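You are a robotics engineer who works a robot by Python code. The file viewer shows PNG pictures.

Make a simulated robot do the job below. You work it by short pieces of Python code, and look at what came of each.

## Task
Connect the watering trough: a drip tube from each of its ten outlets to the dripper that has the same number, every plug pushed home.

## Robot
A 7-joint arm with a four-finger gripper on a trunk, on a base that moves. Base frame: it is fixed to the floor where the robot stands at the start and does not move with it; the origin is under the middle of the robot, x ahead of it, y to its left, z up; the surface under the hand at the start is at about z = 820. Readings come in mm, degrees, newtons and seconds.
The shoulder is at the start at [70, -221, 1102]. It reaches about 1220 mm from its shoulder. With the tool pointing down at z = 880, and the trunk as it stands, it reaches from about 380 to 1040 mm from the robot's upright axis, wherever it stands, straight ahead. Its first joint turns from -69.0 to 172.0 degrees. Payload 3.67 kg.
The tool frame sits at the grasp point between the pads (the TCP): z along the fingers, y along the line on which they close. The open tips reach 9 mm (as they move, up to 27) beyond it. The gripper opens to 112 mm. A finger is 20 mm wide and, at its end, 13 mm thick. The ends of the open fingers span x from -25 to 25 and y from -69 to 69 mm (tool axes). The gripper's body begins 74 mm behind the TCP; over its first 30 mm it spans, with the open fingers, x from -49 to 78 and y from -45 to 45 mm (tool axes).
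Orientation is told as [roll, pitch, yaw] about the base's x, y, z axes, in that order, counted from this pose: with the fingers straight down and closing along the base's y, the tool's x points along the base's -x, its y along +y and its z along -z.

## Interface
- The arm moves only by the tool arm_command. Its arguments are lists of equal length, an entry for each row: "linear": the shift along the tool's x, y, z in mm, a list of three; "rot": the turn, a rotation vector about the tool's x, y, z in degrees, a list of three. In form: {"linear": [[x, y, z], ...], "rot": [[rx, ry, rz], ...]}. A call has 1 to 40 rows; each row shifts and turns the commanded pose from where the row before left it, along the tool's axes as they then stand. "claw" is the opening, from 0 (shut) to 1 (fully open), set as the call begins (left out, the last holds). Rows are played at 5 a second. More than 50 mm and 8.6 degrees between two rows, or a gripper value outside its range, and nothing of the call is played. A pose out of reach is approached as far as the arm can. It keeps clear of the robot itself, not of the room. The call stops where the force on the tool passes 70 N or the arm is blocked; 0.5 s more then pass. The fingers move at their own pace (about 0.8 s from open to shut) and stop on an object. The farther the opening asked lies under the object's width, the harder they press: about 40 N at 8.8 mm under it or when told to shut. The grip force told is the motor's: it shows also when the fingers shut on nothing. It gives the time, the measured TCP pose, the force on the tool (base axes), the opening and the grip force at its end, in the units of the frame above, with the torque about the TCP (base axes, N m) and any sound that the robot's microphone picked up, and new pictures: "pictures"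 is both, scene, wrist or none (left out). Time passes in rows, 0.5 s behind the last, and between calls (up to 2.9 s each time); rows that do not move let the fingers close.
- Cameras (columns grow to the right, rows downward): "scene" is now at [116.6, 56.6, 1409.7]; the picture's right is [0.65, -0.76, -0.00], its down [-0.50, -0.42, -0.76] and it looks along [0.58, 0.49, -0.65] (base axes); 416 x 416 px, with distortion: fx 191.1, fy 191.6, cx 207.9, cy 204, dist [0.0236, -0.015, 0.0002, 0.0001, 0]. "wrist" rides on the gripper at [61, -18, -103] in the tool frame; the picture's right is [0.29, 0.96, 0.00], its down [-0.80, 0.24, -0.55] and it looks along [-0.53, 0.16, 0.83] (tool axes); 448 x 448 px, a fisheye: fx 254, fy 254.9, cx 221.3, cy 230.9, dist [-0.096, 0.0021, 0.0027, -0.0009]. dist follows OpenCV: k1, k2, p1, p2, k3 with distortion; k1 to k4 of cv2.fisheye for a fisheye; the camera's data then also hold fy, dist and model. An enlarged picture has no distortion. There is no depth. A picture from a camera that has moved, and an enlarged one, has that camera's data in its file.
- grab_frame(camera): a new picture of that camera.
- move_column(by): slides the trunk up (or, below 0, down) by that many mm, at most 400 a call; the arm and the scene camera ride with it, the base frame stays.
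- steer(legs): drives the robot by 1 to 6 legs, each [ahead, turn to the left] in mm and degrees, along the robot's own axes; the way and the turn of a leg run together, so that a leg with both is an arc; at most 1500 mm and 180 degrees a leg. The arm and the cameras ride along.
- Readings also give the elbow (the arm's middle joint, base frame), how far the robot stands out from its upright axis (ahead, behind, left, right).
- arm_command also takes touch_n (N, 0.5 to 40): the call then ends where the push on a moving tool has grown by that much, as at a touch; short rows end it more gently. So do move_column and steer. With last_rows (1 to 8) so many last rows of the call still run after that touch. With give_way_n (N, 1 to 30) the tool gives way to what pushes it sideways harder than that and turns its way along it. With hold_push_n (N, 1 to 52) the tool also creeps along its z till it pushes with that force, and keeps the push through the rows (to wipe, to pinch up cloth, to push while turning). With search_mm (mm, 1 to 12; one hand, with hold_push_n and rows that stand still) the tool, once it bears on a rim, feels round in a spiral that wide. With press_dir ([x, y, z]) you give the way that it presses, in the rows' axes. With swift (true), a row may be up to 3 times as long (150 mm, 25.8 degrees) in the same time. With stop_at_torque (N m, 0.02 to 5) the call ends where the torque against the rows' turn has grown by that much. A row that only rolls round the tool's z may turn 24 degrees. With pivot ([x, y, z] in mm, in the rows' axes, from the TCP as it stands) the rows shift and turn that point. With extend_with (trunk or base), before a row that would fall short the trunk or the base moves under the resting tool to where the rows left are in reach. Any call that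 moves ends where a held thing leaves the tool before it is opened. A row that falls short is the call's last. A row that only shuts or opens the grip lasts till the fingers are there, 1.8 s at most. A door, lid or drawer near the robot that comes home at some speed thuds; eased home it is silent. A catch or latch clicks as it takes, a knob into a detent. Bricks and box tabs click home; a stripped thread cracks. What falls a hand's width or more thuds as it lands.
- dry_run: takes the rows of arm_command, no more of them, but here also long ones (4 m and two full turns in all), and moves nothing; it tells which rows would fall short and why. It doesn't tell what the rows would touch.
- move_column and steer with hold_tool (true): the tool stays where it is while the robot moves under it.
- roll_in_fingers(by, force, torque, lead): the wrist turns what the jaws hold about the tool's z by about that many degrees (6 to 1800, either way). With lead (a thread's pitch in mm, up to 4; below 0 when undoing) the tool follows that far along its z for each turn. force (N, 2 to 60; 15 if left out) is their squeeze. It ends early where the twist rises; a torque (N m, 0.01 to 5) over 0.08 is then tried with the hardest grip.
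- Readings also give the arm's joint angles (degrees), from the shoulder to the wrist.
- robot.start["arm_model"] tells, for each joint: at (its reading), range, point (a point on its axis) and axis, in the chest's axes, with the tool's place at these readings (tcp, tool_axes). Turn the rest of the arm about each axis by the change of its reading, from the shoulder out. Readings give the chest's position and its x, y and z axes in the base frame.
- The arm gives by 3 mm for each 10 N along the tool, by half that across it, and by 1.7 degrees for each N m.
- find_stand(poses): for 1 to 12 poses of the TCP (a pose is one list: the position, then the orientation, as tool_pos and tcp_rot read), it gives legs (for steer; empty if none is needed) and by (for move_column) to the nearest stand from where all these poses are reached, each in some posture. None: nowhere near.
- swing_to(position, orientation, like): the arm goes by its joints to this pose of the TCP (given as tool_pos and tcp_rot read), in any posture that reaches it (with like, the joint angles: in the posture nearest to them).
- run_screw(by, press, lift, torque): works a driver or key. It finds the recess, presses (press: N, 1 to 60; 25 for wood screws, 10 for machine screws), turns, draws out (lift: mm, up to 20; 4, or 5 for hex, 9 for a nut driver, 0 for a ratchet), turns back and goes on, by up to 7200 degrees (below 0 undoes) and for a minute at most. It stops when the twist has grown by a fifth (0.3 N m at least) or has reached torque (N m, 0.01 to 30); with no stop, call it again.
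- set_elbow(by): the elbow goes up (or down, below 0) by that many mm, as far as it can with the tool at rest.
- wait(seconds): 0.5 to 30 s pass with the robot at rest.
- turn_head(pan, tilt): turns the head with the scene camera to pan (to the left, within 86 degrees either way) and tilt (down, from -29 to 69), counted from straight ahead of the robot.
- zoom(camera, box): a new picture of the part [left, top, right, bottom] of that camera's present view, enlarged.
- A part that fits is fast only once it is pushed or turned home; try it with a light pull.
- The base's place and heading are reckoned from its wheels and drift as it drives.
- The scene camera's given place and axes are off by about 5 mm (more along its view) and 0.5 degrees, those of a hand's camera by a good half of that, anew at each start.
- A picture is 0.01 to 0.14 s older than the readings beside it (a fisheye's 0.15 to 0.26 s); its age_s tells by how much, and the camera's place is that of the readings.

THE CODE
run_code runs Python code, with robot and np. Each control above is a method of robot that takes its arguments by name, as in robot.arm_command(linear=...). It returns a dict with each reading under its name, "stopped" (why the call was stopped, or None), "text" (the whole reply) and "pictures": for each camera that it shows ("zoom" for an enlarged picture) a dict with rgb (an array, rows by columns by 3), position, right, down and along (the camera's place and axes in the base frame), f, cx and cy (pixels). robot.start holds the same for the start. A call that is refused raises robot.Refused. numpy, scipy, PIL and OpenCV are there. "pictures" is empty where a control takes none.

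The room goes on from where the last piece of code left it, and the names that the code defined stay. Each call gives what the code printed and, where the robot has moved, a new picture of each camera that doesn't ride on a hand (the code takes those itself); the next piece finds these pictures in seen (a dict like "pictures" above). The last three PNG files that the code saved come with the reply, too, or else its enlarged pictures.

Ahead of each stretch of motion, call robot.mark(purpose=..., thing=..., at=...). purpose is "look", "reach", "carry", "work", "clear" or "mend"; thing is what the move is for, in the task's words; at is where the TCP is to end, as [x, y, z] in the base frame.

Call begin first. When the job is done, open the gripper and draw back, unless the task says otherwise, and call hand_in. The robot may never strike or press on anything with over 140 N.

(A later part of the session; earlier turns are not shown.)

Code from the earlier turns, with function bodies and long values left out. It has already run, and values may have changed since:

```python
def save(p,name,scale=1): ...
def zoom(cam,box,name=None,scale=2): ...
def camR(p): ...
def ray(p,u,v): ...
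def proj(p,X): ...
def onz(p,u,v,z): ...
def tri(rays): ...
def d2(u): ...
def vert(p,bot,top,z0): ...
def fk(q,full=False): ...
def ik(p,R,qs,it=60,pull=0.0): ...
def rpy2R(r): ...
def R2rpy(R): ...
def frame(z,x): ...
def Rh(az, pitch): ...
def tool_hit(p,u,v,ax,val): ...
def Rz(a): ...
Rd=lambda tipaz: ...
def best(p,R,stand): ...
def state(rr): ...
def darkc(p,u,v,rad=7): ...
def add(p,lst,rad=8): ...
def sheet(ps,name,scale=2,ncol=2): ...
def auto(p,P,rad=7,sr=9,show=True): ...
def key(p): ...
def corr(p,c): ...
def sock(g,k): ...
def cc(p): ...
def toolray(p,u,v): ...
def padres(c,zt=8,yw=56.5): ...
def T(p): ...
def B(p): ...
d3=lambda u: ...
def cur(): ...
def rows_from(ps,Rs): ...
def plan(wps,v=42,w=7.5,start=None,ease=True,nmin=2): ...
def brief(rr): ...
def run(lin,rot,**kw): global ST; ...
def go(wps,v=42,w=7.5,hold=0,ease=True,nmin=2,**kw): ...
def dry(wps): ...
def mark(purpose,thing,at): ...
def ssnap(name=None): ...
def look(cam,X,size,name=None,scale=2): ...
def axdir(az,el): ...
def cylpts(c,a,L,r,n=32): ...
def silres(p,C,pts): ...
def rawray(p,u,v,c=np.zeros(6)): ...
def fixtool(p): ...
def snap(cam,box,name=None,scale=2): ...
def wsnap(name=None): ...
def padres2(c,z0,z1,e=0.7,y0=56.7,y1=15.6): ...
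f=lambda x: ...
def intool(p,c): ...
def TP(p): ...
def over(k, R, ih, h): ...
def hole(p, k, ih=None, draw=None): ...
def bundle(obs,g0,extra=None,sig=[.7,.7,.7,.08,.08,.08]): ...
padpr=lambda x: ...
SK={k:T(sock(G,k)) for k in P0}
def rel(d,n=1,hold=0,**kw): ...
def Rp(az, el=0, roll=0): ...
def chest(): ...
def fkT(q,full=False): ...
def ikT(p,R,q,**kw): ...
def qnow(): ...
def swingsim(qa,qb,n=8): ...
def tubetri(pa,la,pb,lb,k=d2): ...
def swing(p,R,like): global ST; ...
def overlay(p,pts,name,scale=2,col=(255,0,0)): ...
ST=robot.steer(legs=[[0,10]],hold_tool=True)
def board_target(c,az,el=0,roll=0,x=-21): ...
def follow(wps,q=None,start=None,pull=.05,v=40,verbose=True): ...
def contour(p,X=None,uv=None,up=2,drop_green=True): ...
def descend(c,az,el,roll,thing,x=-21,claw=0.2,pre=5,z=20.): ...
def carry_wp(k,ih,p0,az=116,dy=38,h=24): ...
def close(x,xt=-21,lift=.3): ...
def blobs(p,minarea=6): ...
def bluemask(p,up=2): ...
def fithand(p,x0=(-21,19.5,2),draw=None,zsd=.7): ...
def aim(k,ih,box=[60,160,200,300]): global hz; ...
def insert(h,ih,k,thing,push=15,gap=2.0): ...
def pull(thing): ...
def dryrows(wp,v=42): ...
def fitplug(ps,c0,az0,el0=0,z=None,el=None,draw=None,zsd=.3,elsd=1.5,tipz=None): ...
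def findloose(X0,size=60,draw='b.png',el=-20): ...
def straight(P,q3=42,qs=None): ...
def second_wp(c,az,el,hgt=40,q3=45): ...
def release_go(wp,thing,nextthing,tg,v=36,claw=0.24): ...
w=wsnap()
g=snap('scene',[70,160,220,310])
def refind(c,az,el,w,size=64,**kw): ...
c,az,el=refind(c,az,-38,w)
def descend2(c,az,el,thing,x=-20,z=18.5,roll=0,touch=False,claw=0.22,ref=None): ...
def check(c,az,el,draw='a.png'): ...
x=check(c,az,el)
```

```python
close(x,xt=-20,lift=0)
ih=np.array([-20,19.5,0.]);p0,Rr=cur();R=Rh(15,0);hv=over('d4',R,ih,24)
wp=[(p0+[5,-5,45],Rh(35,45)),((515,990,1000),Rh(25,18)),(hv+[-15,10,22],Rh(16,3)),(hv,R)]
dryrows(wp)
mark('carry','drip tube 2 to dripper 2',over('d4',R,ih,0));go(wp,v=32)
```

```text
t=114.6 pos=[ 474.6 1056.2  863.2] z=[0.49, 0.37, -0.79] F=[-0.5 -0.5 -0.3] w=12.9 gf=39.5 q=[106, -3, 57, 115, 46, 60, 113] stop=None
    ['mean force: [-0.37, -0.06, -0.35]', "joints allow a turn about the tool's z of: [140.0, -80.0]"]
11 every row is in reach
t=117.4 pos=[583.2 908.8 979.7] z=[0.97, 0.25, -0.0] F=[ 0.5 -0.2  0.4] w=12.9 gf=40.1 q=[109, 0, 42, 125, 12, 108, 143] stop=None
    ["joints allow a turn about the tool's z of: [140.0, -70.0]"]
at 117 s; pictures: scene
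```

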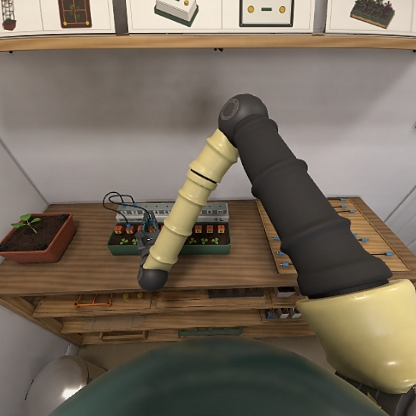

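```python
ih,hl,w,g=aim('d4',ih,[70,150,220,300])
```

```text
in hand x,z,pitch,y [-19.6  19.5   0.   -0.1] med 0.4 88
hole d4 off [-0.54, -1.54] r 3.55 n 48 score 1782 in tool [-54.9   0.1  16.2]
at 117 s; pictures: a.png, c.png
```

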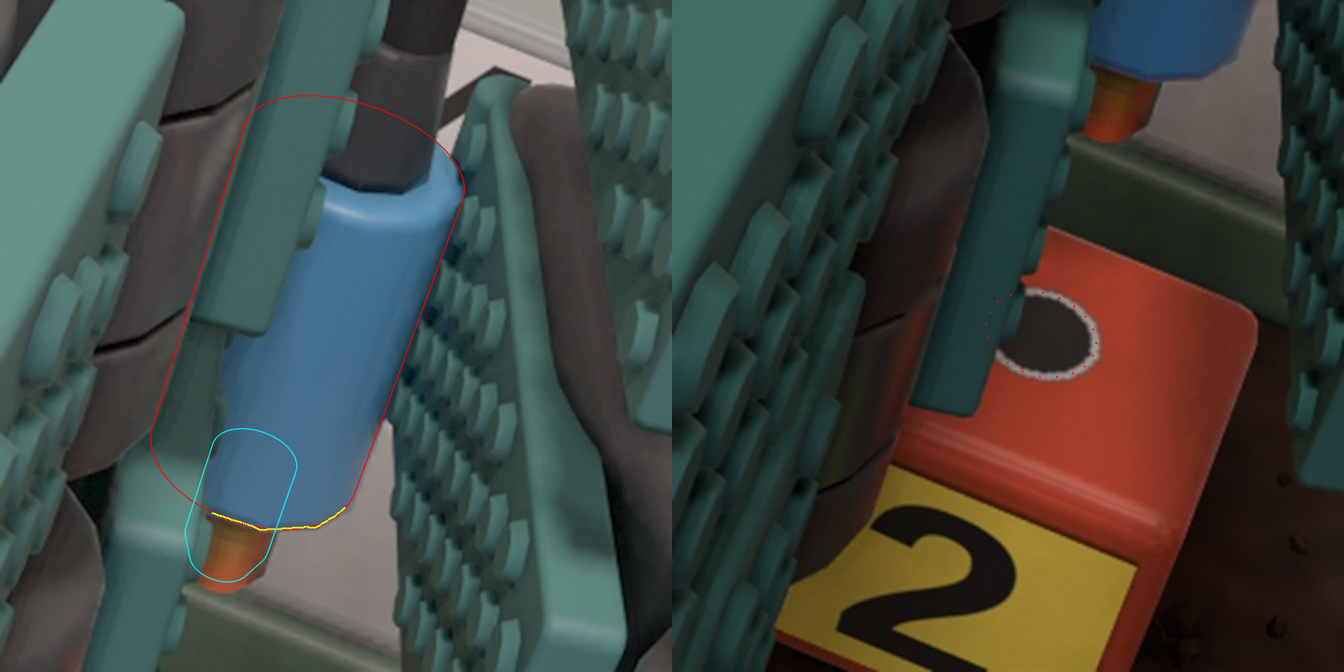

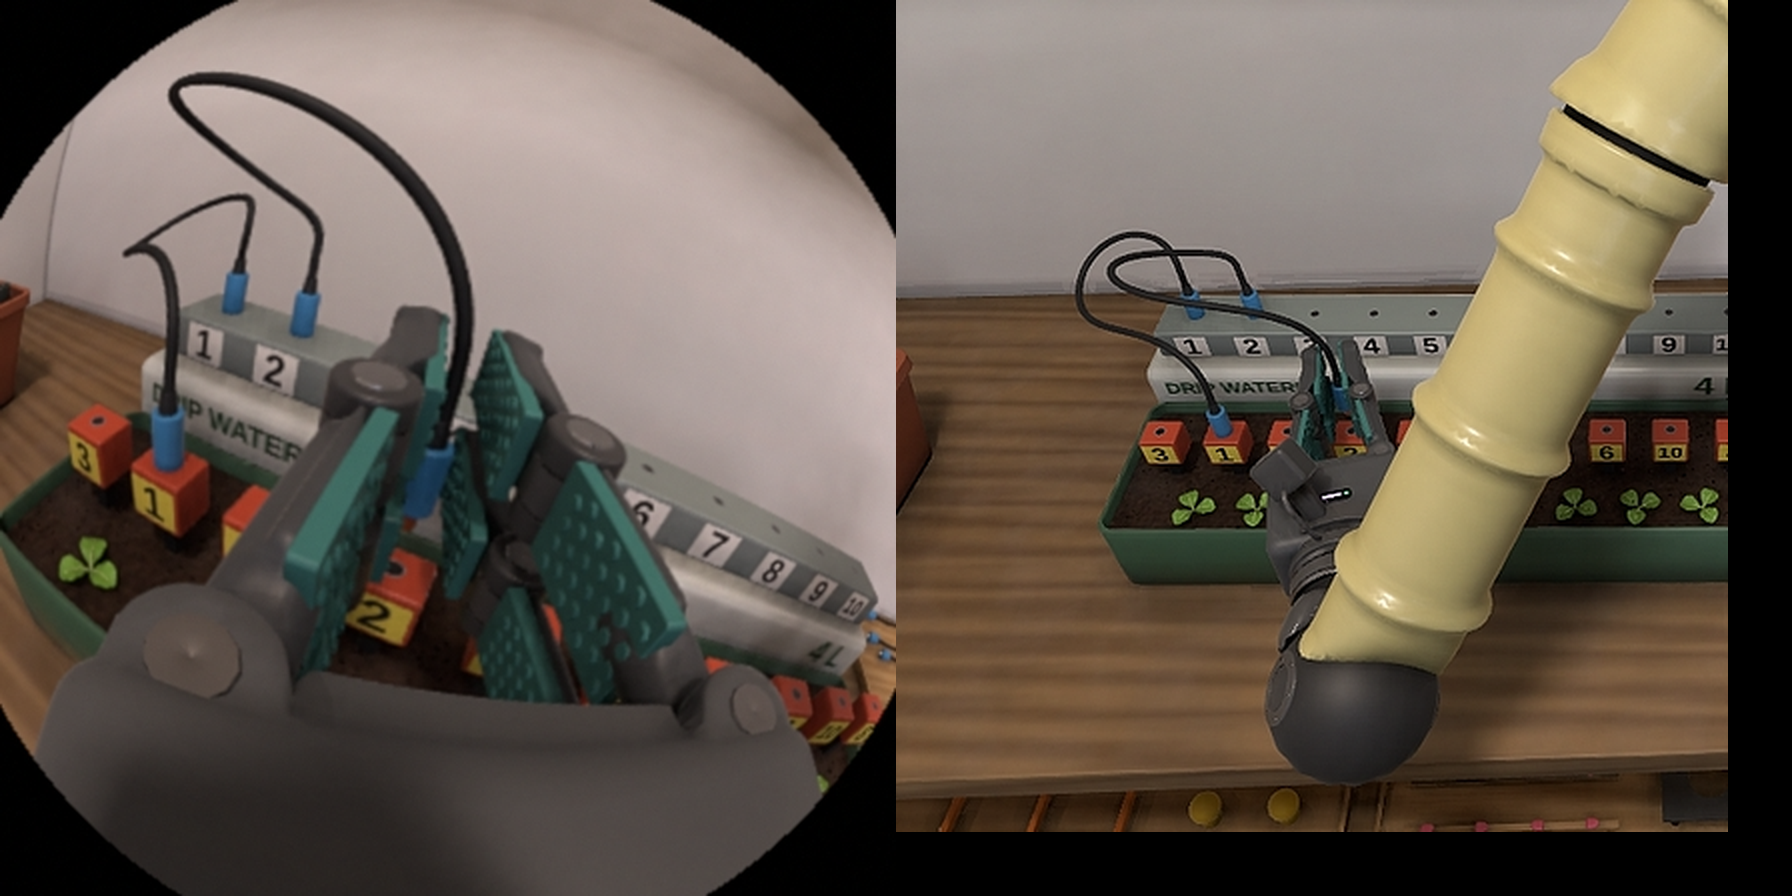

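```python
def insert(h,ih,k,thing,push=15,gap=2.0):
    a=np.array([-np.cos(np.radians(ih[2])),0,np.sin(np.radians(ih[2]))]);tip=np.array([ih[0],0,ih[1]])+a*(21.5/2+8.7)
    dn=cur()[1].T@np.array([0,0,-1.]);d=h-dn*gap-tip;print('move',d)
    mark('work',thing,cur()[0]+cur()[1]@(d+dn*(gap+9)))
    lat=d-dn*(d@dn);v=dn*(d@dn)
    run([(lat*.6+v*.3).tolist(),(lat*.4+v*.3).tolist(),(v*.25).tolist(),(v*.15).tolist()]+[(dn*1.4).tolist()]*14,[[0,0,0]]*18,touch_n=push)
    s_=cur()[0]+cur()[1]@(tip-a*8.7)-SK[k];print('shoulder over socket',s_);ok='snap' in ST['text']
    if ok: pull(thing.replace('into','in'))
    return ok
ih[2]=-1.5
ok=insert(hl,ih,'d4','drip tube 2 plug into dripper 2');print(ok)
h8=snap('wrist',[175,215,245,285],'a.png')
```

```text
move [-13.9   0.1  -2.8]
t=121.2 pos=[580.1 908.8 956.1] z=[0.97, 0.26, 0.01] F=[-1.5  0.5  2.1] w=12.9 gf=39.9 q=[107, -2, 41, 124, 10, 110, 145] stop=stopped in row 16: the force on the tool changed by as much as was asked; the commanded pose now lies on the row's line, as far along as the tool got
    ["joints allow a turn about the tool's z of: [130.0, -70.0]", 'heard: snap', "stopped in row 16: the force on the tool changed by as much as was asked; the commanded pose now lies on the row's line, as far along as the tool got"]
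shoulder over socket [-1.5 -1.   0.4]
t=122.3 pos=[580.2 909.  956.3] z=[0.97, 0.26, 0.0] F=[-0.   0.4  0. ] w=12.9 gf=39.7 q=[107, -2, 41, 124, 10, 110, 144] stop=stopped in row 3: the force on the tool changed by as much as was asked; the commanded pose now lies on the row's line, as far along as the tool got
    ["joints allow a turn about the tool's z of: [130.0, -70.0]", "stopped in row 3: the force on the tool changed by as much as was asked; the commanded pose now lies on the row's line, as far along as the tool got"]
True
at 122 s; pictures: scene, a.png
```

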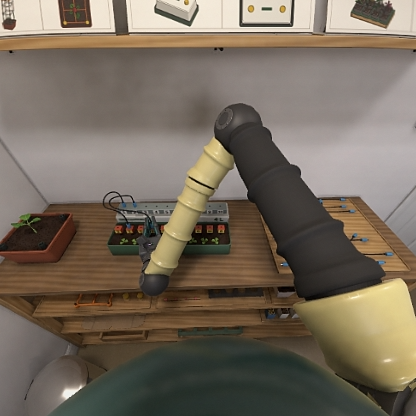

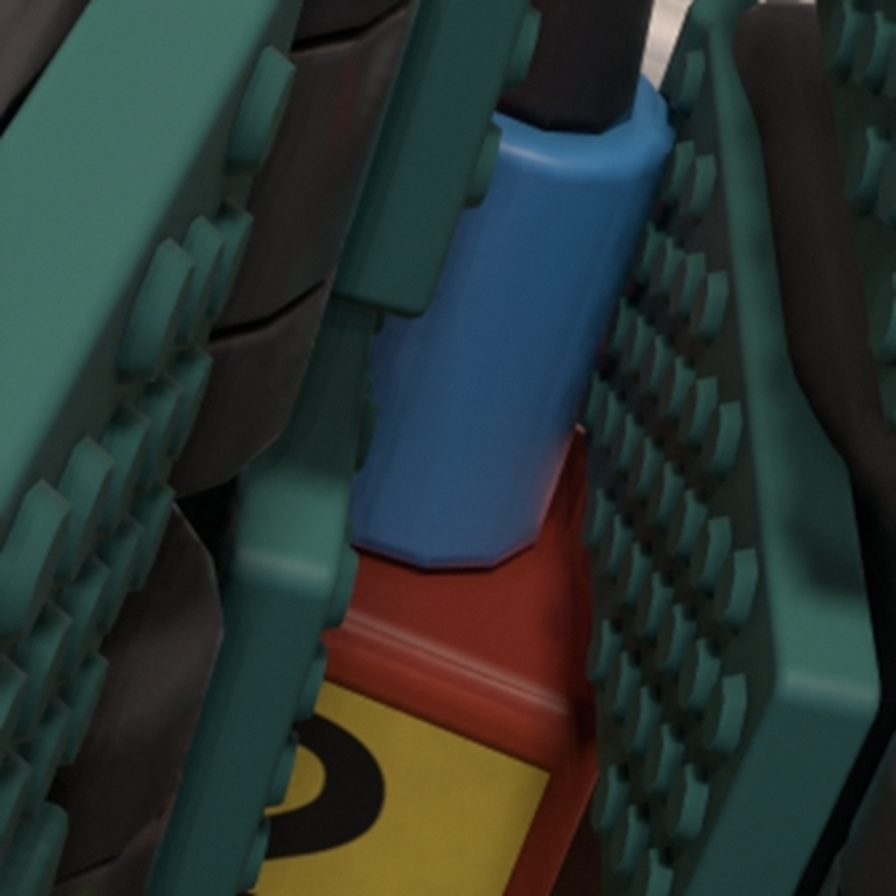

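```python
def board_wp(c,az,hgt=35,roll=0,el=1):
    p0,Rr=cur();R=Rp(az,el,roll);tg=c-R@np.array([-21,0,20.]);hv=tg-R[:,2]*hgt;xa=az-180;xa=(xa+180)%360-180
    a0=np.degrees(np.arctan2(Rr[1,2],Rr[0,2]))
    return p0,Rr,R,tg,hv,xa,a0
cD=np.array([614.5,388,835.]);p0,Rr,R,tg,hv,xa,a0=board_wp(cD,92)
wp=[(p0-Rr[:,2]*22+[0,0,6],Rr),(p0+[-45,-45,55],Rh(15,25)),((560,660,1030),Rh(-20,65)),(hv+[-8,50,60],Rh(-75,88)),(hv,R)]
q=follow(wp,pull=0.05)
ih3=np.array([-21,19.7,1]);Ro=Rh(116,1);Y=SK['o3'][1];hvo=over('o3',Ro,ih3,24)
nx=[(tg,R),(tg+[0,5,40],R),((610,400,1050),Rh(-70,85)),((540,470,1200),Rh(0,75)),((510,640,1210),Rh(60,45)),((515,Y-170,1170),Rh(105,10)),((522,Y-62,1125),Ro),((565,Y-45,1085),Ro),((650,Y-27,1040),Ro),(hvo,Ro)]
dryrows(wp);dryrows(wp+nx)
```

```text
[[104.   1.  44. 126.   7. 113. 140.   0.]
 [104.  16.  61. 135.  22. 101. 125.   0.]
 [104.  25.  70. 137.  43.  97. 124.   0.]
 [109.  37.  71. 137.  64.  92. 124.   0.]
 [113.  48.  68. 134.  79.  87. 125.   0.]
 [115.  60.  63. 132.  84.  84. 130.   0.]
 [115.  70.  59. 126.  88.  82. 134.   0.]
 [110.  78.  56. 120.  87.  75. 141.   0.]]
23 every row is in reach
63 every row is in reach
at 122 s; pictures: scene
```

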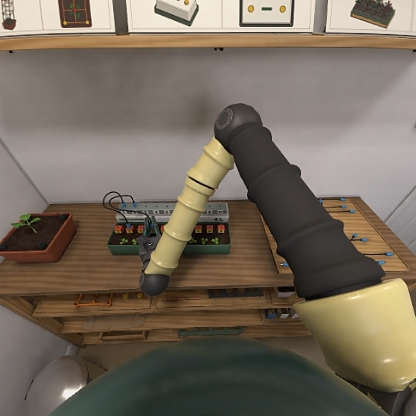

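```python
release_go(wp,'drip tube 2 plug in dripper 2','drip tube 3, outlet plug',tg,v=42)
```

```text
t=122.8 pos=[580.5 908.8 956.2] z=[0.97, 0.26, 0.0] F=[-0.1 -0.7  0.6] w=27.2 gf=0.4 q=[107, -2, 41, 124, 10, 110, 144] stop=None
    ['mean force: [-0.38, 0.13, 0.2]', "joints allow a turn about the tool's z of: [130.0, -70.0]"]
t=128.4 pos=[615.3 366.8 888.3] z=[-0.01, 0.02, -1.0] F=[-0.3  0.1  0.1] w=27.2 gf=0.1 q=[115, 77, 50, 120, 88, 73, 141] stop=None
    ["joints allow a turn about the tool's z of: [30.0, -310.0]"]
at 128 s; pictures: scene
```

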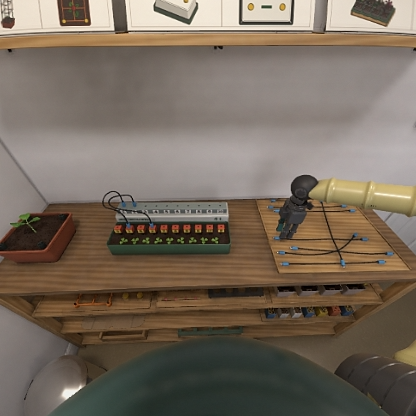

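```python
w=wsnap();g=snap('scene',[85,165,205,285]);sheet([w,g],'b.png');c,az,el=refind(cD,92,0,w,z=835.3,zsd=1,el=-1,elsd=3)
```

```text
Traceback (most recent call last):
  File "code88", line 1, in <module>
    w=wsnap();g=snap('scene',[85,165,205,285]);sheet([w,g],'b.png');c,az,el=refind(cD,92,0,w,z=835.3,zsd=1,el=-1,elsd=3)
                                                                            ~~~~~~^^^^^^^^^^^^^^^^^^^^^^^^^^^^^^^^^^^^^^
TypeError: refind() got multiple values for argument 'el'
at 128 s; pictures: b.png
```

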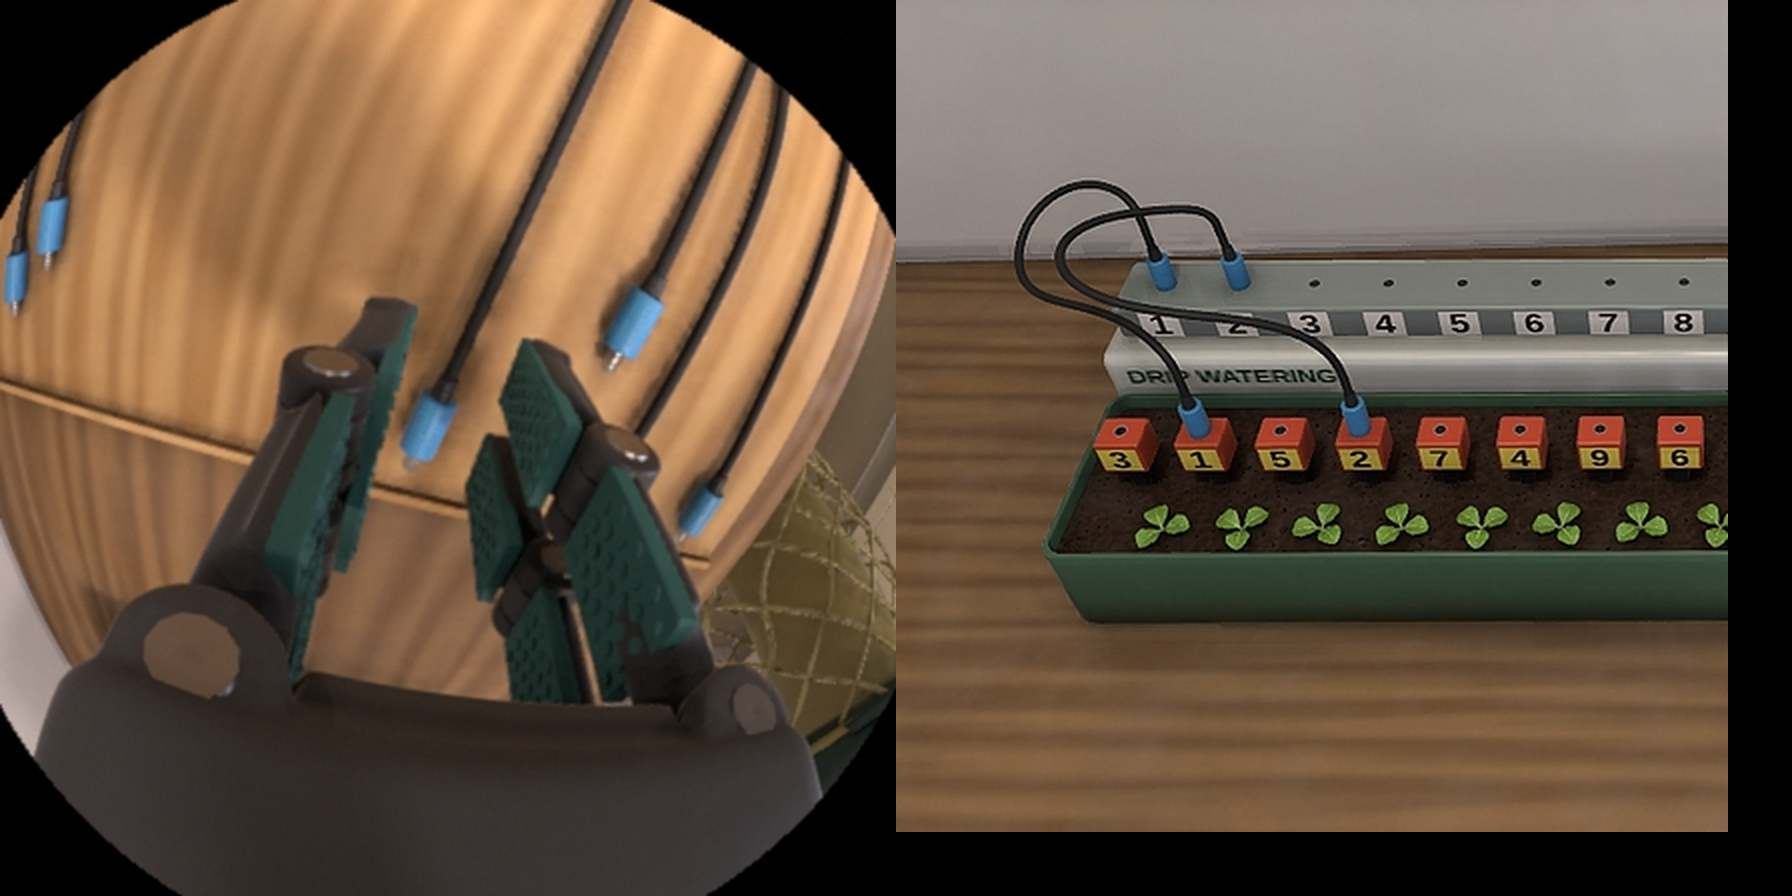

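```python
def refind(c,az,el0,w,size=64,**kw):
    uv0=proj(cc(w),B(c))[0];uv=min(blobs(w,25),key=lambda b:np.linalg.norm(b[0]-uv0))[0];o,d=ray(cc(w),*uv);X=T(o+d*np.linalg.norm(B(c)-o))
    h=look('wrist',X,size);r_=fitplug([h],X,az,el0,draw='a.png',**kw);print('in tool',intool(h,r_[0]),'tcp',TP(h)[0]);return r_
c,az,el=refind(cD,92,0,w,z=835.5,zsd=1,el=-1,elsd=3)
assert np.linalg.norm(c-cD)<12 and abs(az-92)<12
descend2(c,az,el+3,'drip tube 3, outlet plug',x=-21,z=20,touch=True,ref=TP(w))
```

```text
plug [613.8 388.6 834.2] az,el [86.6 -0.8] off [ 0.   0.  -0.4] med [0.29]
in tool [-22.    1.5  53.1] tcp [616.3 365.5 886.8]
t=129.5 pos=[611.3 369.3 860.8] z=[0.0, 0.04, -1.0] F=[-0.5 -0.2  0.2] w=24.7 gf=0.0 q=[113, 77, 49, 120, 86, 70, 147] stop=None
    ["joints allow a turn about the tool's z of: [20.0, -310.0]"]
t=130.8 pos=[611.1 369.2 855.3] z=[0.0, 0.04, -1.0] F=[-0.2  0.7  0.7] w=24.7 gf=0.2 q=[113, 77, 49, 120, 86, 69, 147] stop=stopped in row 3: the force on the tool changed by as much as was asked; the commanded pose now lies on the row's line, as far along as the tool got
    ["joints allow a turn about the tool's z of: [20.0, -310.0]", "stopped in row 3: the force on the tool changed by as much as was asked; the commanded pose now lies on the row's line, as far along as the tool got"]
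at 131 s; pictures: scene, a.png
```

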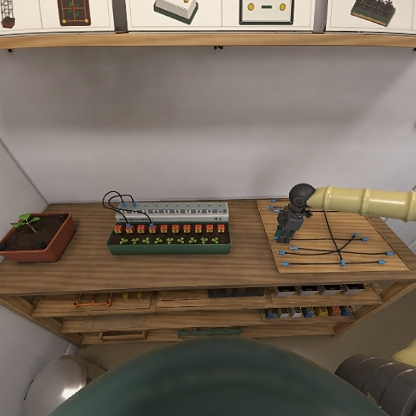

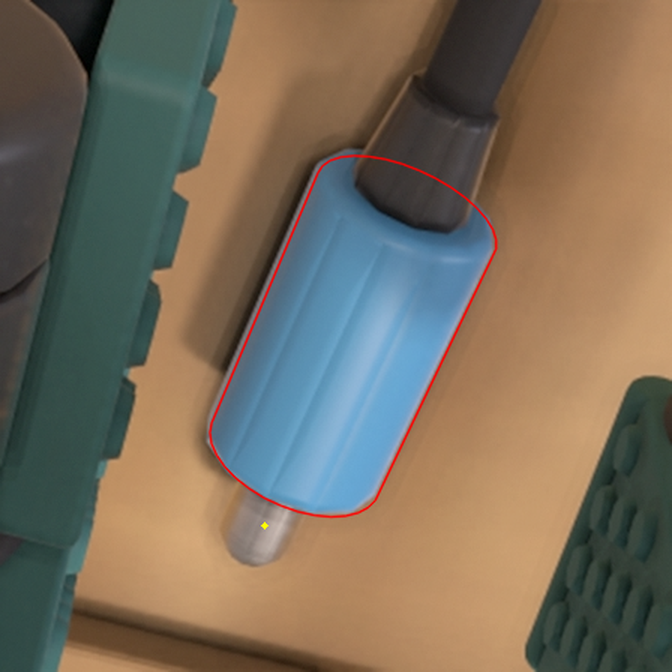

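```python
x=check(c,az,el)
```

```text
plug [612.6 387.4 837.3] az,el [88.2 -3.4] off [ 0.   0.  -0.1] med [0.38]
in tool [-18.3   0.5  19.5] pitch 5.5 yaw 1.8 tcp [611.9 368.5 856.1]
at 131 s; pictures: a.png
```

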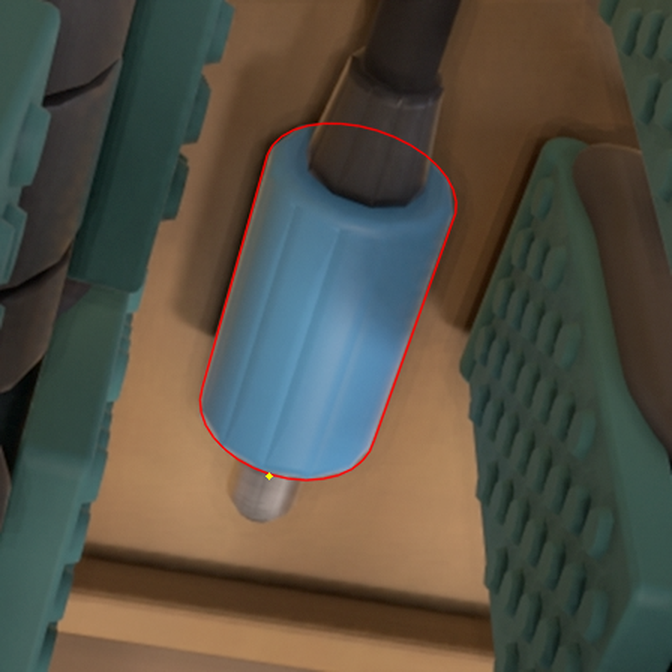

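```python
close(x,xt=-20)
ih=np.array([-20.5,19.8,4]);p0,Rr=cur();Ro=Rh(116,4)
mark('carry','drip tube 3 to outlet 3',over('o3',Ro,ih,0))
go([(p0+[0,-2,35],None),((618,335,1000),Rh(-85,88)),((625,285,1130),Rh(-60,85)),((610,290,1215),Rh(-35,80))],v=32)
```

```text
t=132.3 pos=[609.8 366.6 855.8] z=[0.0, 0.04, -1.0] F=[-0.1  0.  -0.9] w=12.8 gf=39.1 q=[113, 78, 48, 120, 86, 69, 147] stop=None
    ['mean force: [-0.11, 0.28, -0.07]', "joints allow a turn about the tool's z of: [20.0, -310.0]"]
t=135.5 pos=[ 609.2  292.2 1213.4] z=[0.14, -0.09, -0.99] F=[-0.1 -1.1 -0.3] w=12.8 gf=40.5 q=[142, 82, 63, 118, 97, 106, 80] stop=None
    ["joints allow a turn about the tool's z of: [90.0, -250.0]"]
at 135 s; pictures: scene
```

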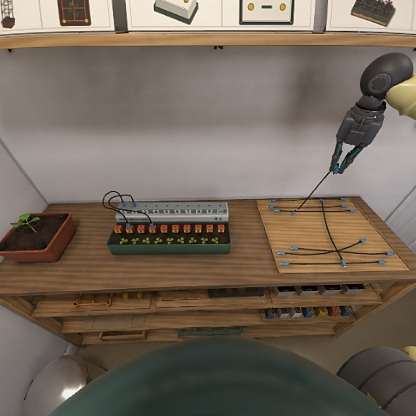

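```python
w=wsnap();g=snap('scene',[240,110,416,286]);sheet([w,g],'b.png')
```

```text
at 138 s; pictures: b.png
```

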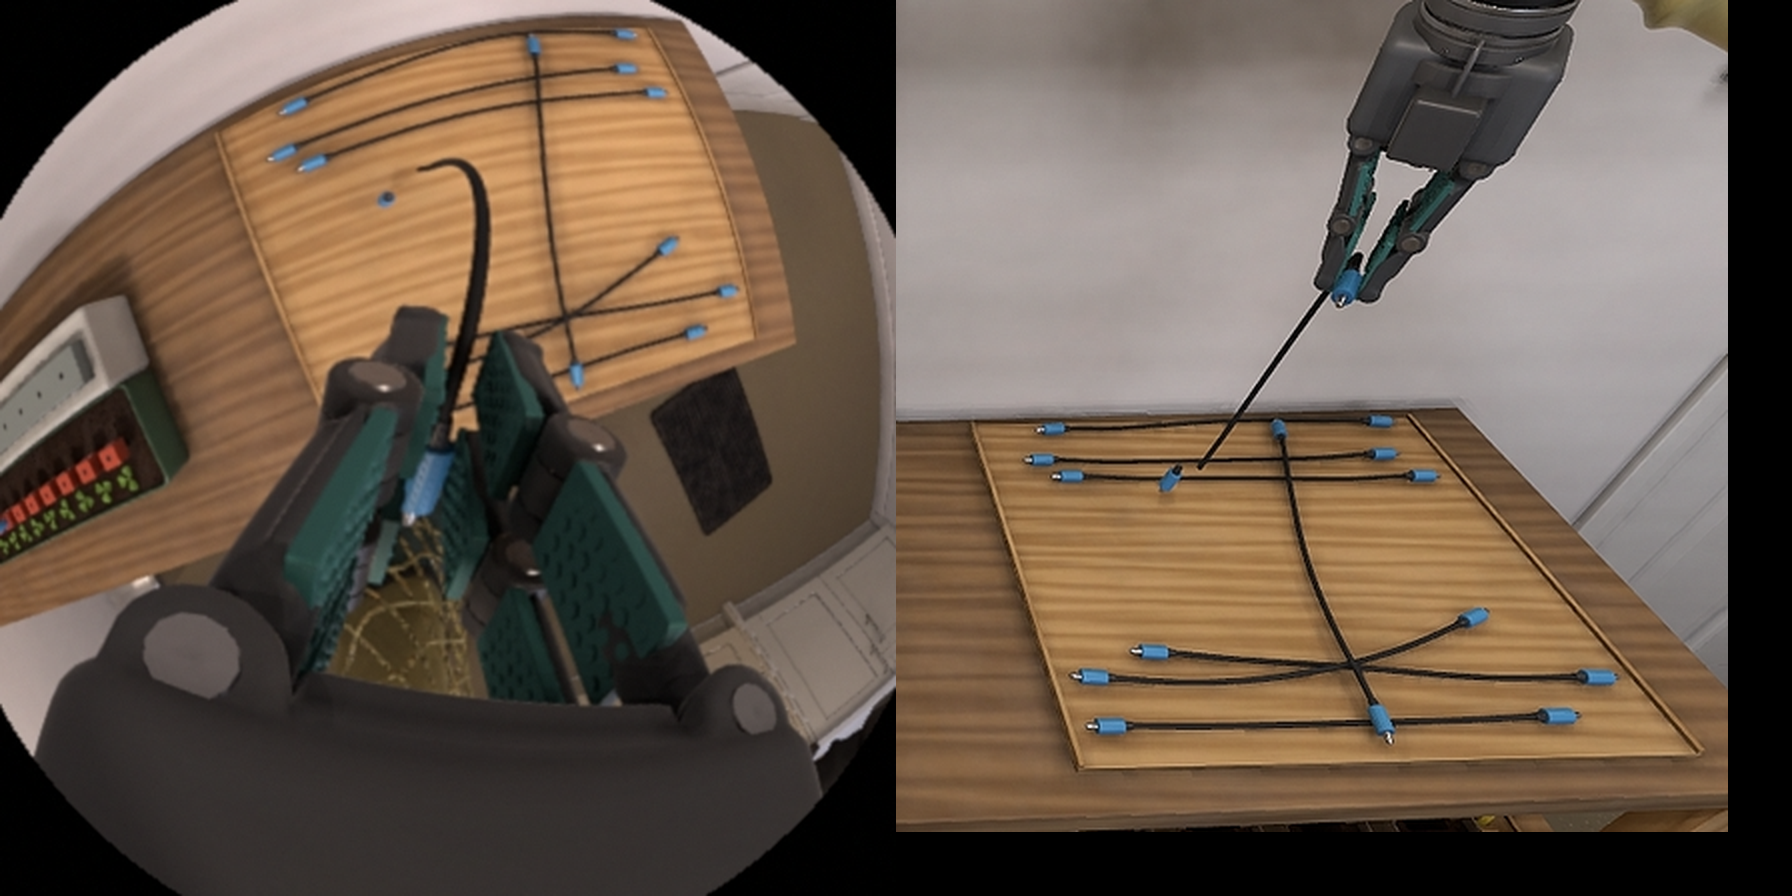

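```python
def lay_wp(k,ih,dy=-62):
    Ro=Rh(116,ih[2]);Y=SK[k][1];hvo=over(k,Ro,ih,24)
    return [((522,Y+dy-70,1124),Rh(114,ih[2])),((524,Y+dy,1116),Ro)],[((570,Y+dy+16,1092),Ro),((655,Y-28,1058),Ro),(hvo+[-8,-2,18],Ro),(hvo,Ro)]
a,b=lay_wp('o3',ih)
wp=[((545,430,1220),Rh(20,62)),((505,620,1200),Rh(75,32))]+a
dryrows(wp+b)
def go2(wa,wb,va=40,vb=26,**kw):
    p1,R1=plan(wa,v=va);p2,R2=plan(wb,v=vb,start=(p1[-1],R1[-1]));lin,rot=rows_from(np.vstack([p1,p2[1:]]),np.vstack([R1,R2[1:]]));return run(lin,rot,**kw)
go2(wp,b,38)
```

```text
32 every row is in reach
t=149.3 pos=[ 717.7  942.1 1002.3] z=[-0.43, 0.9, -0.07] F=[-0.1 -0.7 -0.8] w=12.8 gf=40.1 q=[61, 28, 115, 81, 145, 58, -81] stop=None
    ["joints allow a turn about the tool's z of: [260.0, -100.0]"]
at 149 s; pictures: scene
```

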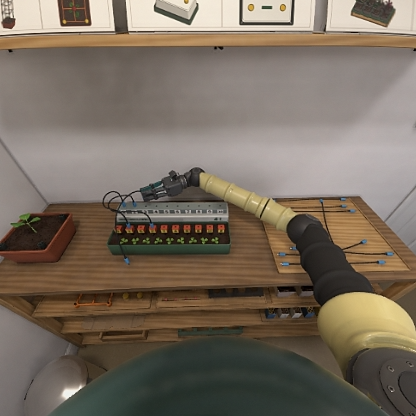

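```python
ih,hl,w,g=aim('o3',ih,[70,150,220,300])
```

```text
in hand x,z,pitch,y [-18.8  19.8   4.   -0.4] med 0.78 59
hole o3 off [2.98, -2.77] r 3.24 n 26 score 1150 in tool [-55.2  -3.2  23.9]
at 149 s; pictures: a.png, c.png
```

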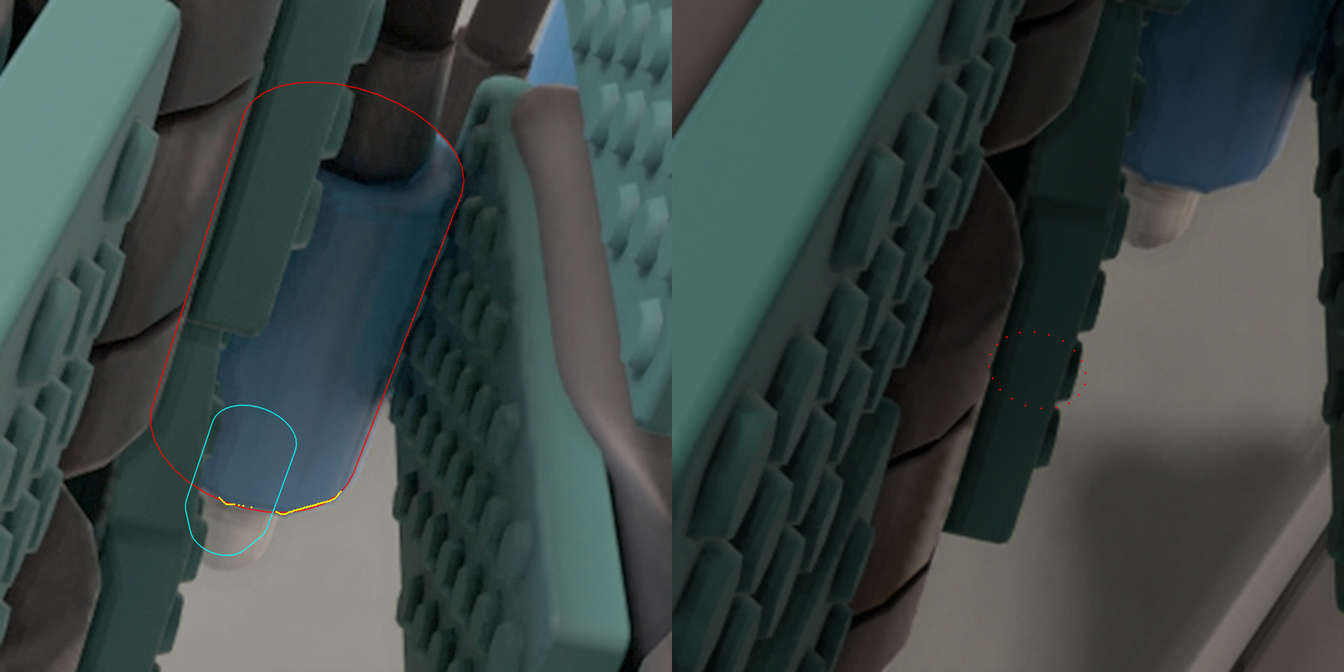

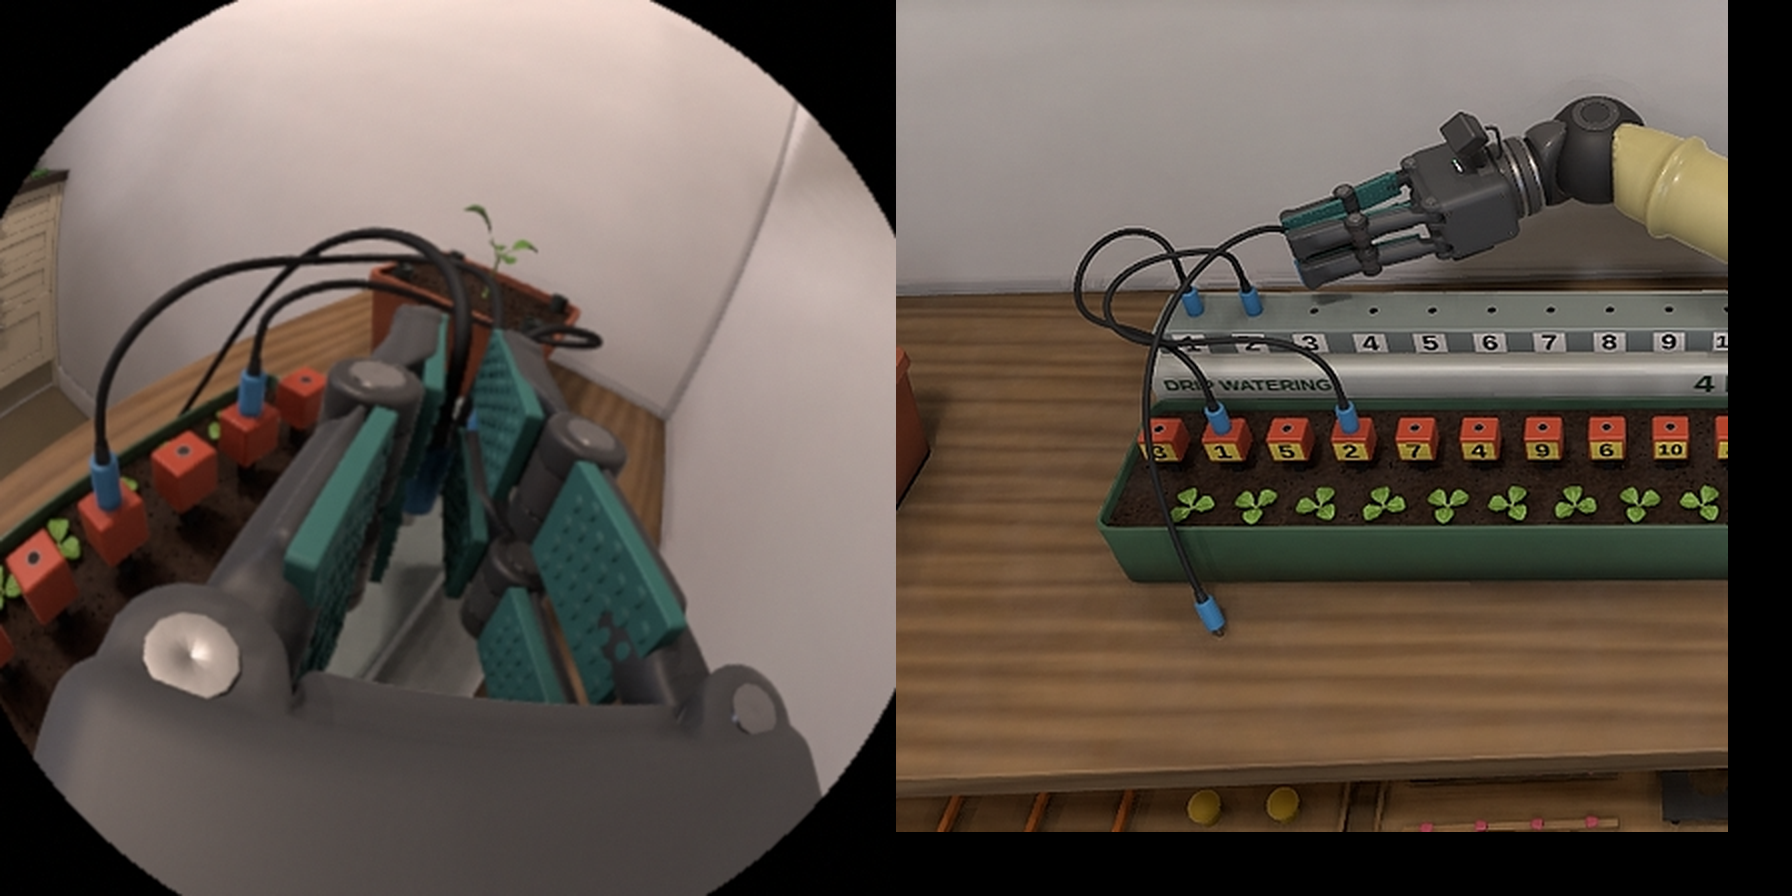

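```python
def armclear(q=None):
    pts=fkT(qnow() if q is None else q,True)[2];e,wc=pts[3],pts[5];t=np.linspace(0,1,60)[:,None];L=e+(wc-e)*t
    def dbox(P,lo,hi): return np.linalg.norm(np.maximum(np.maximum(np.array(lo)-P,P-np.array(hi)),0),axis=1).min()
    print('elbow',e,'wrist',wc,'forearm axis to manifold',dbox(L,(678,610,800),(730,1082,946)).round(),'drippers',dbox(L,(586,620,800),(616,1068,926)).round(),'bench',(L[:,2].min()-830).round())
armclear();print(T(ST['elbow']),TP(w)[0],intool(w,SK['o3']))
q2_,e=ikT(cur()[0]+[-5,3,-25],cur()[1],qnow());armclear(q2_)
```

```text
elbow [530.3 353.6 988.3] wrist [ 812.5  742.5 1018.9] forearm axis to manifold 62.0 drippers 118.0 bench 158.0
[528.4 351.5 988.3] [ 717.1  941.8 1002.4] [-55.   -4.7  27.6]
elbow [524.5 355.8 975.3] wrist [806.9 745.3 993.1] forearm axis to manifold 41.0 drippers 100.0 bench 145.0
at 149 s; pictures: none, as the robot has not moved
```

```python
mark('carry','drip tube 3 to outlet 3',over('o3',cur()[1],ih,0))
ST=robot.set_elbow(by=60);brief(ST);armclear()
rel([-3,-5,3.5],2);armclear()
```

```text
t=150.4 pos=[ 717.9  942.  1002.6] z=[-0.43, 0.9, -0.07] F=[-0.3 -0.1  0.3] w=12.8 gf=40.4 q=[70, 31, 100, 81, 160, 54, -90] stop=None
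elbow [ 551.3  339.7 1052.2] wrist [ 811.8  743.3 1019.8] forearm axis to manifold 83.0 drippers 145.0 bench 190.0
t=151.2 pos=[711.8 941.9 999.8] z=[-0.43, 0.9, -0.07] F=[-0.3 -0.  -0.4] w=12.8 gf=39.7 q=[68, 30, 104, 82, 156, 54, -88] stop=None
    ["joints allow a turn about the tool's z of: [260.0, -100.0]"]
elbow [ 545.8  339.8 1035.9] wrist [ 807.3  743.5 1016.2] forearm axis to manifold 76.0 drippers 136.0 bench 186.0
at 151 s; pictures: scene
```

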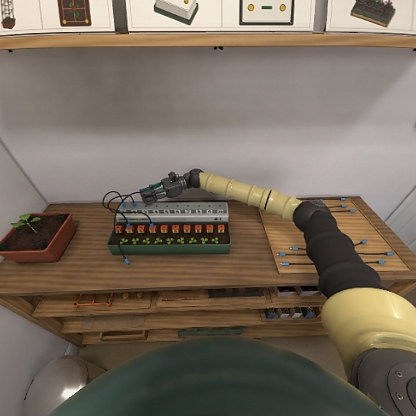

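```python
ih[2]=2.5
ih,hl,w,g=aim('o3',ih,[70,150,270,350]);q2_,e=ikT(cur()[0]+[0,0,-22],cur()[1],qnow());armclear(q2_)
```

```text
in hand x,z,pitch,y [-18.7  19.8   2.5  -0.5] med 0.72 61
hole o3 off [-1.87, -1.53] r 3.42 n 29 score 1095 in tool [-52.4  -3.1  23.3]
elbow [ 542.   341.4 1024.4] wrist [806.6 742.4 993.6] forearm axis to manifold 56.0 drippers 122.0 bench 164.0
at 151 s; pictures: a.png, c.png
```

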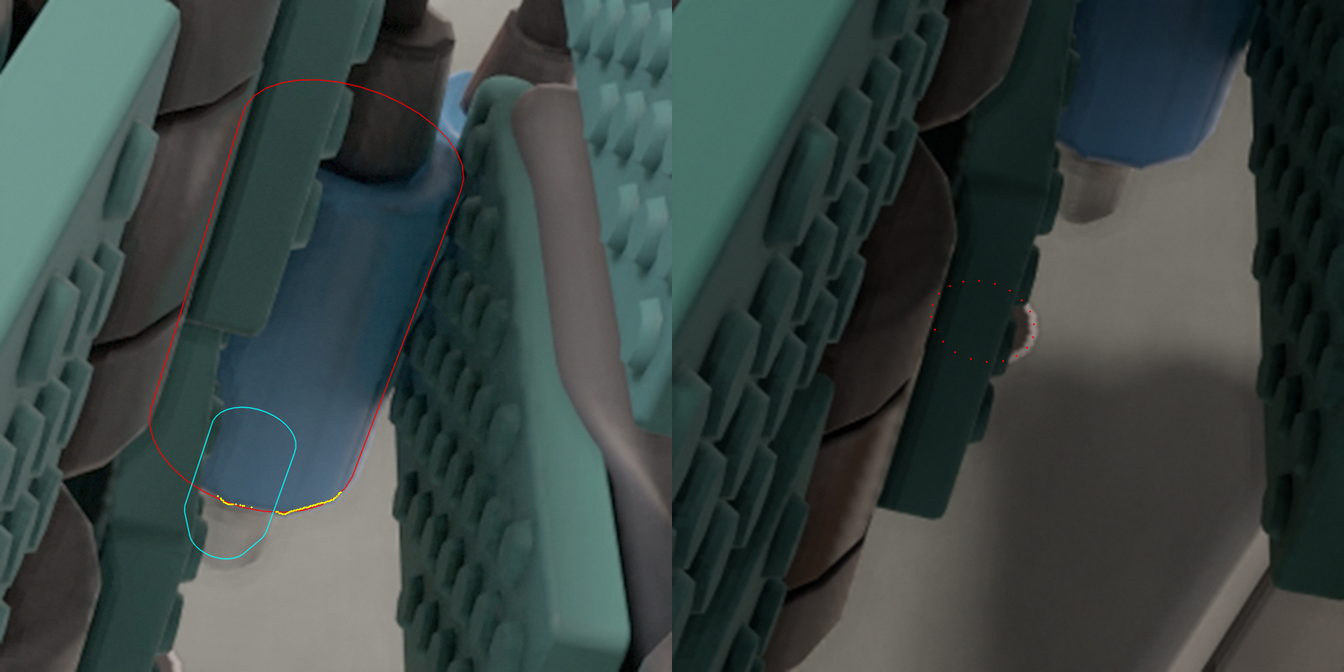

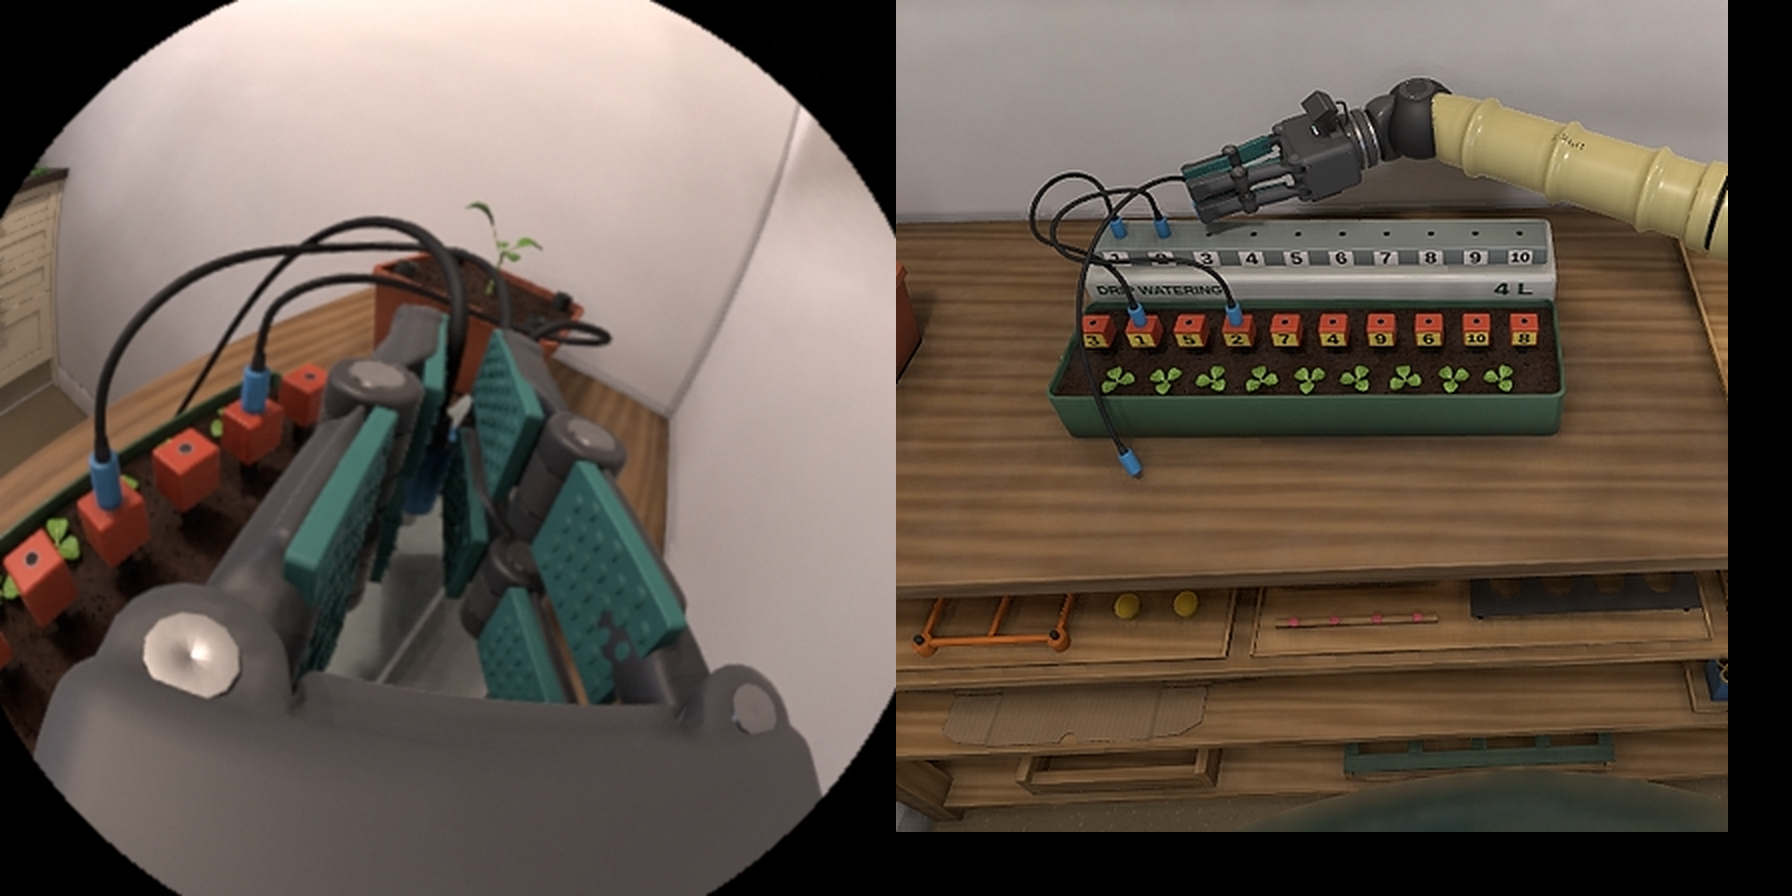

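```python
ih[2]=1.5
ok=insert(hl,ih,'o3','drip tube 3 plug into outlet 3');print(ok);armclear()
h8=snap('wrist',[175,215,245,285],'a.png')
```

```text
move [-12.2  -3.1   2.8]
t=155.2 pos=[708.1 942.3 986.2] z=[-0.42, 0.9, -0.07] F=[-1.2 -0.2  2.2] w=12.8 gf=39.8 q=[60, 28, 114, 81, 146, 57, -84] stop=stopped in row 18: the arm was blocked (forearm on something outside); the commanded pose is now the measured one
    ["joints allow a turn about the tool's z of: [260.0, -100.0]", 'the forearm leant on something, up to 80 N', 'hardest press of base, trunk or arm so far: 79 N', 'stops so far: 1', 'stopped in row 18: the arm was blocked (forearm on something outside); the commanded pose is now the measured one']
shoulder over socket [-1.8 -2.2  9.9]
False
elbow [523.9 350.3 984.1] wrist [ 803.7  741.7 1001.1] forearm axis to manifold 49.0 drippers 106.0 bench 154.0
at 155 s; hardest press of base, trunk or arm so far: 79 N; pictures: scene, a.png
```

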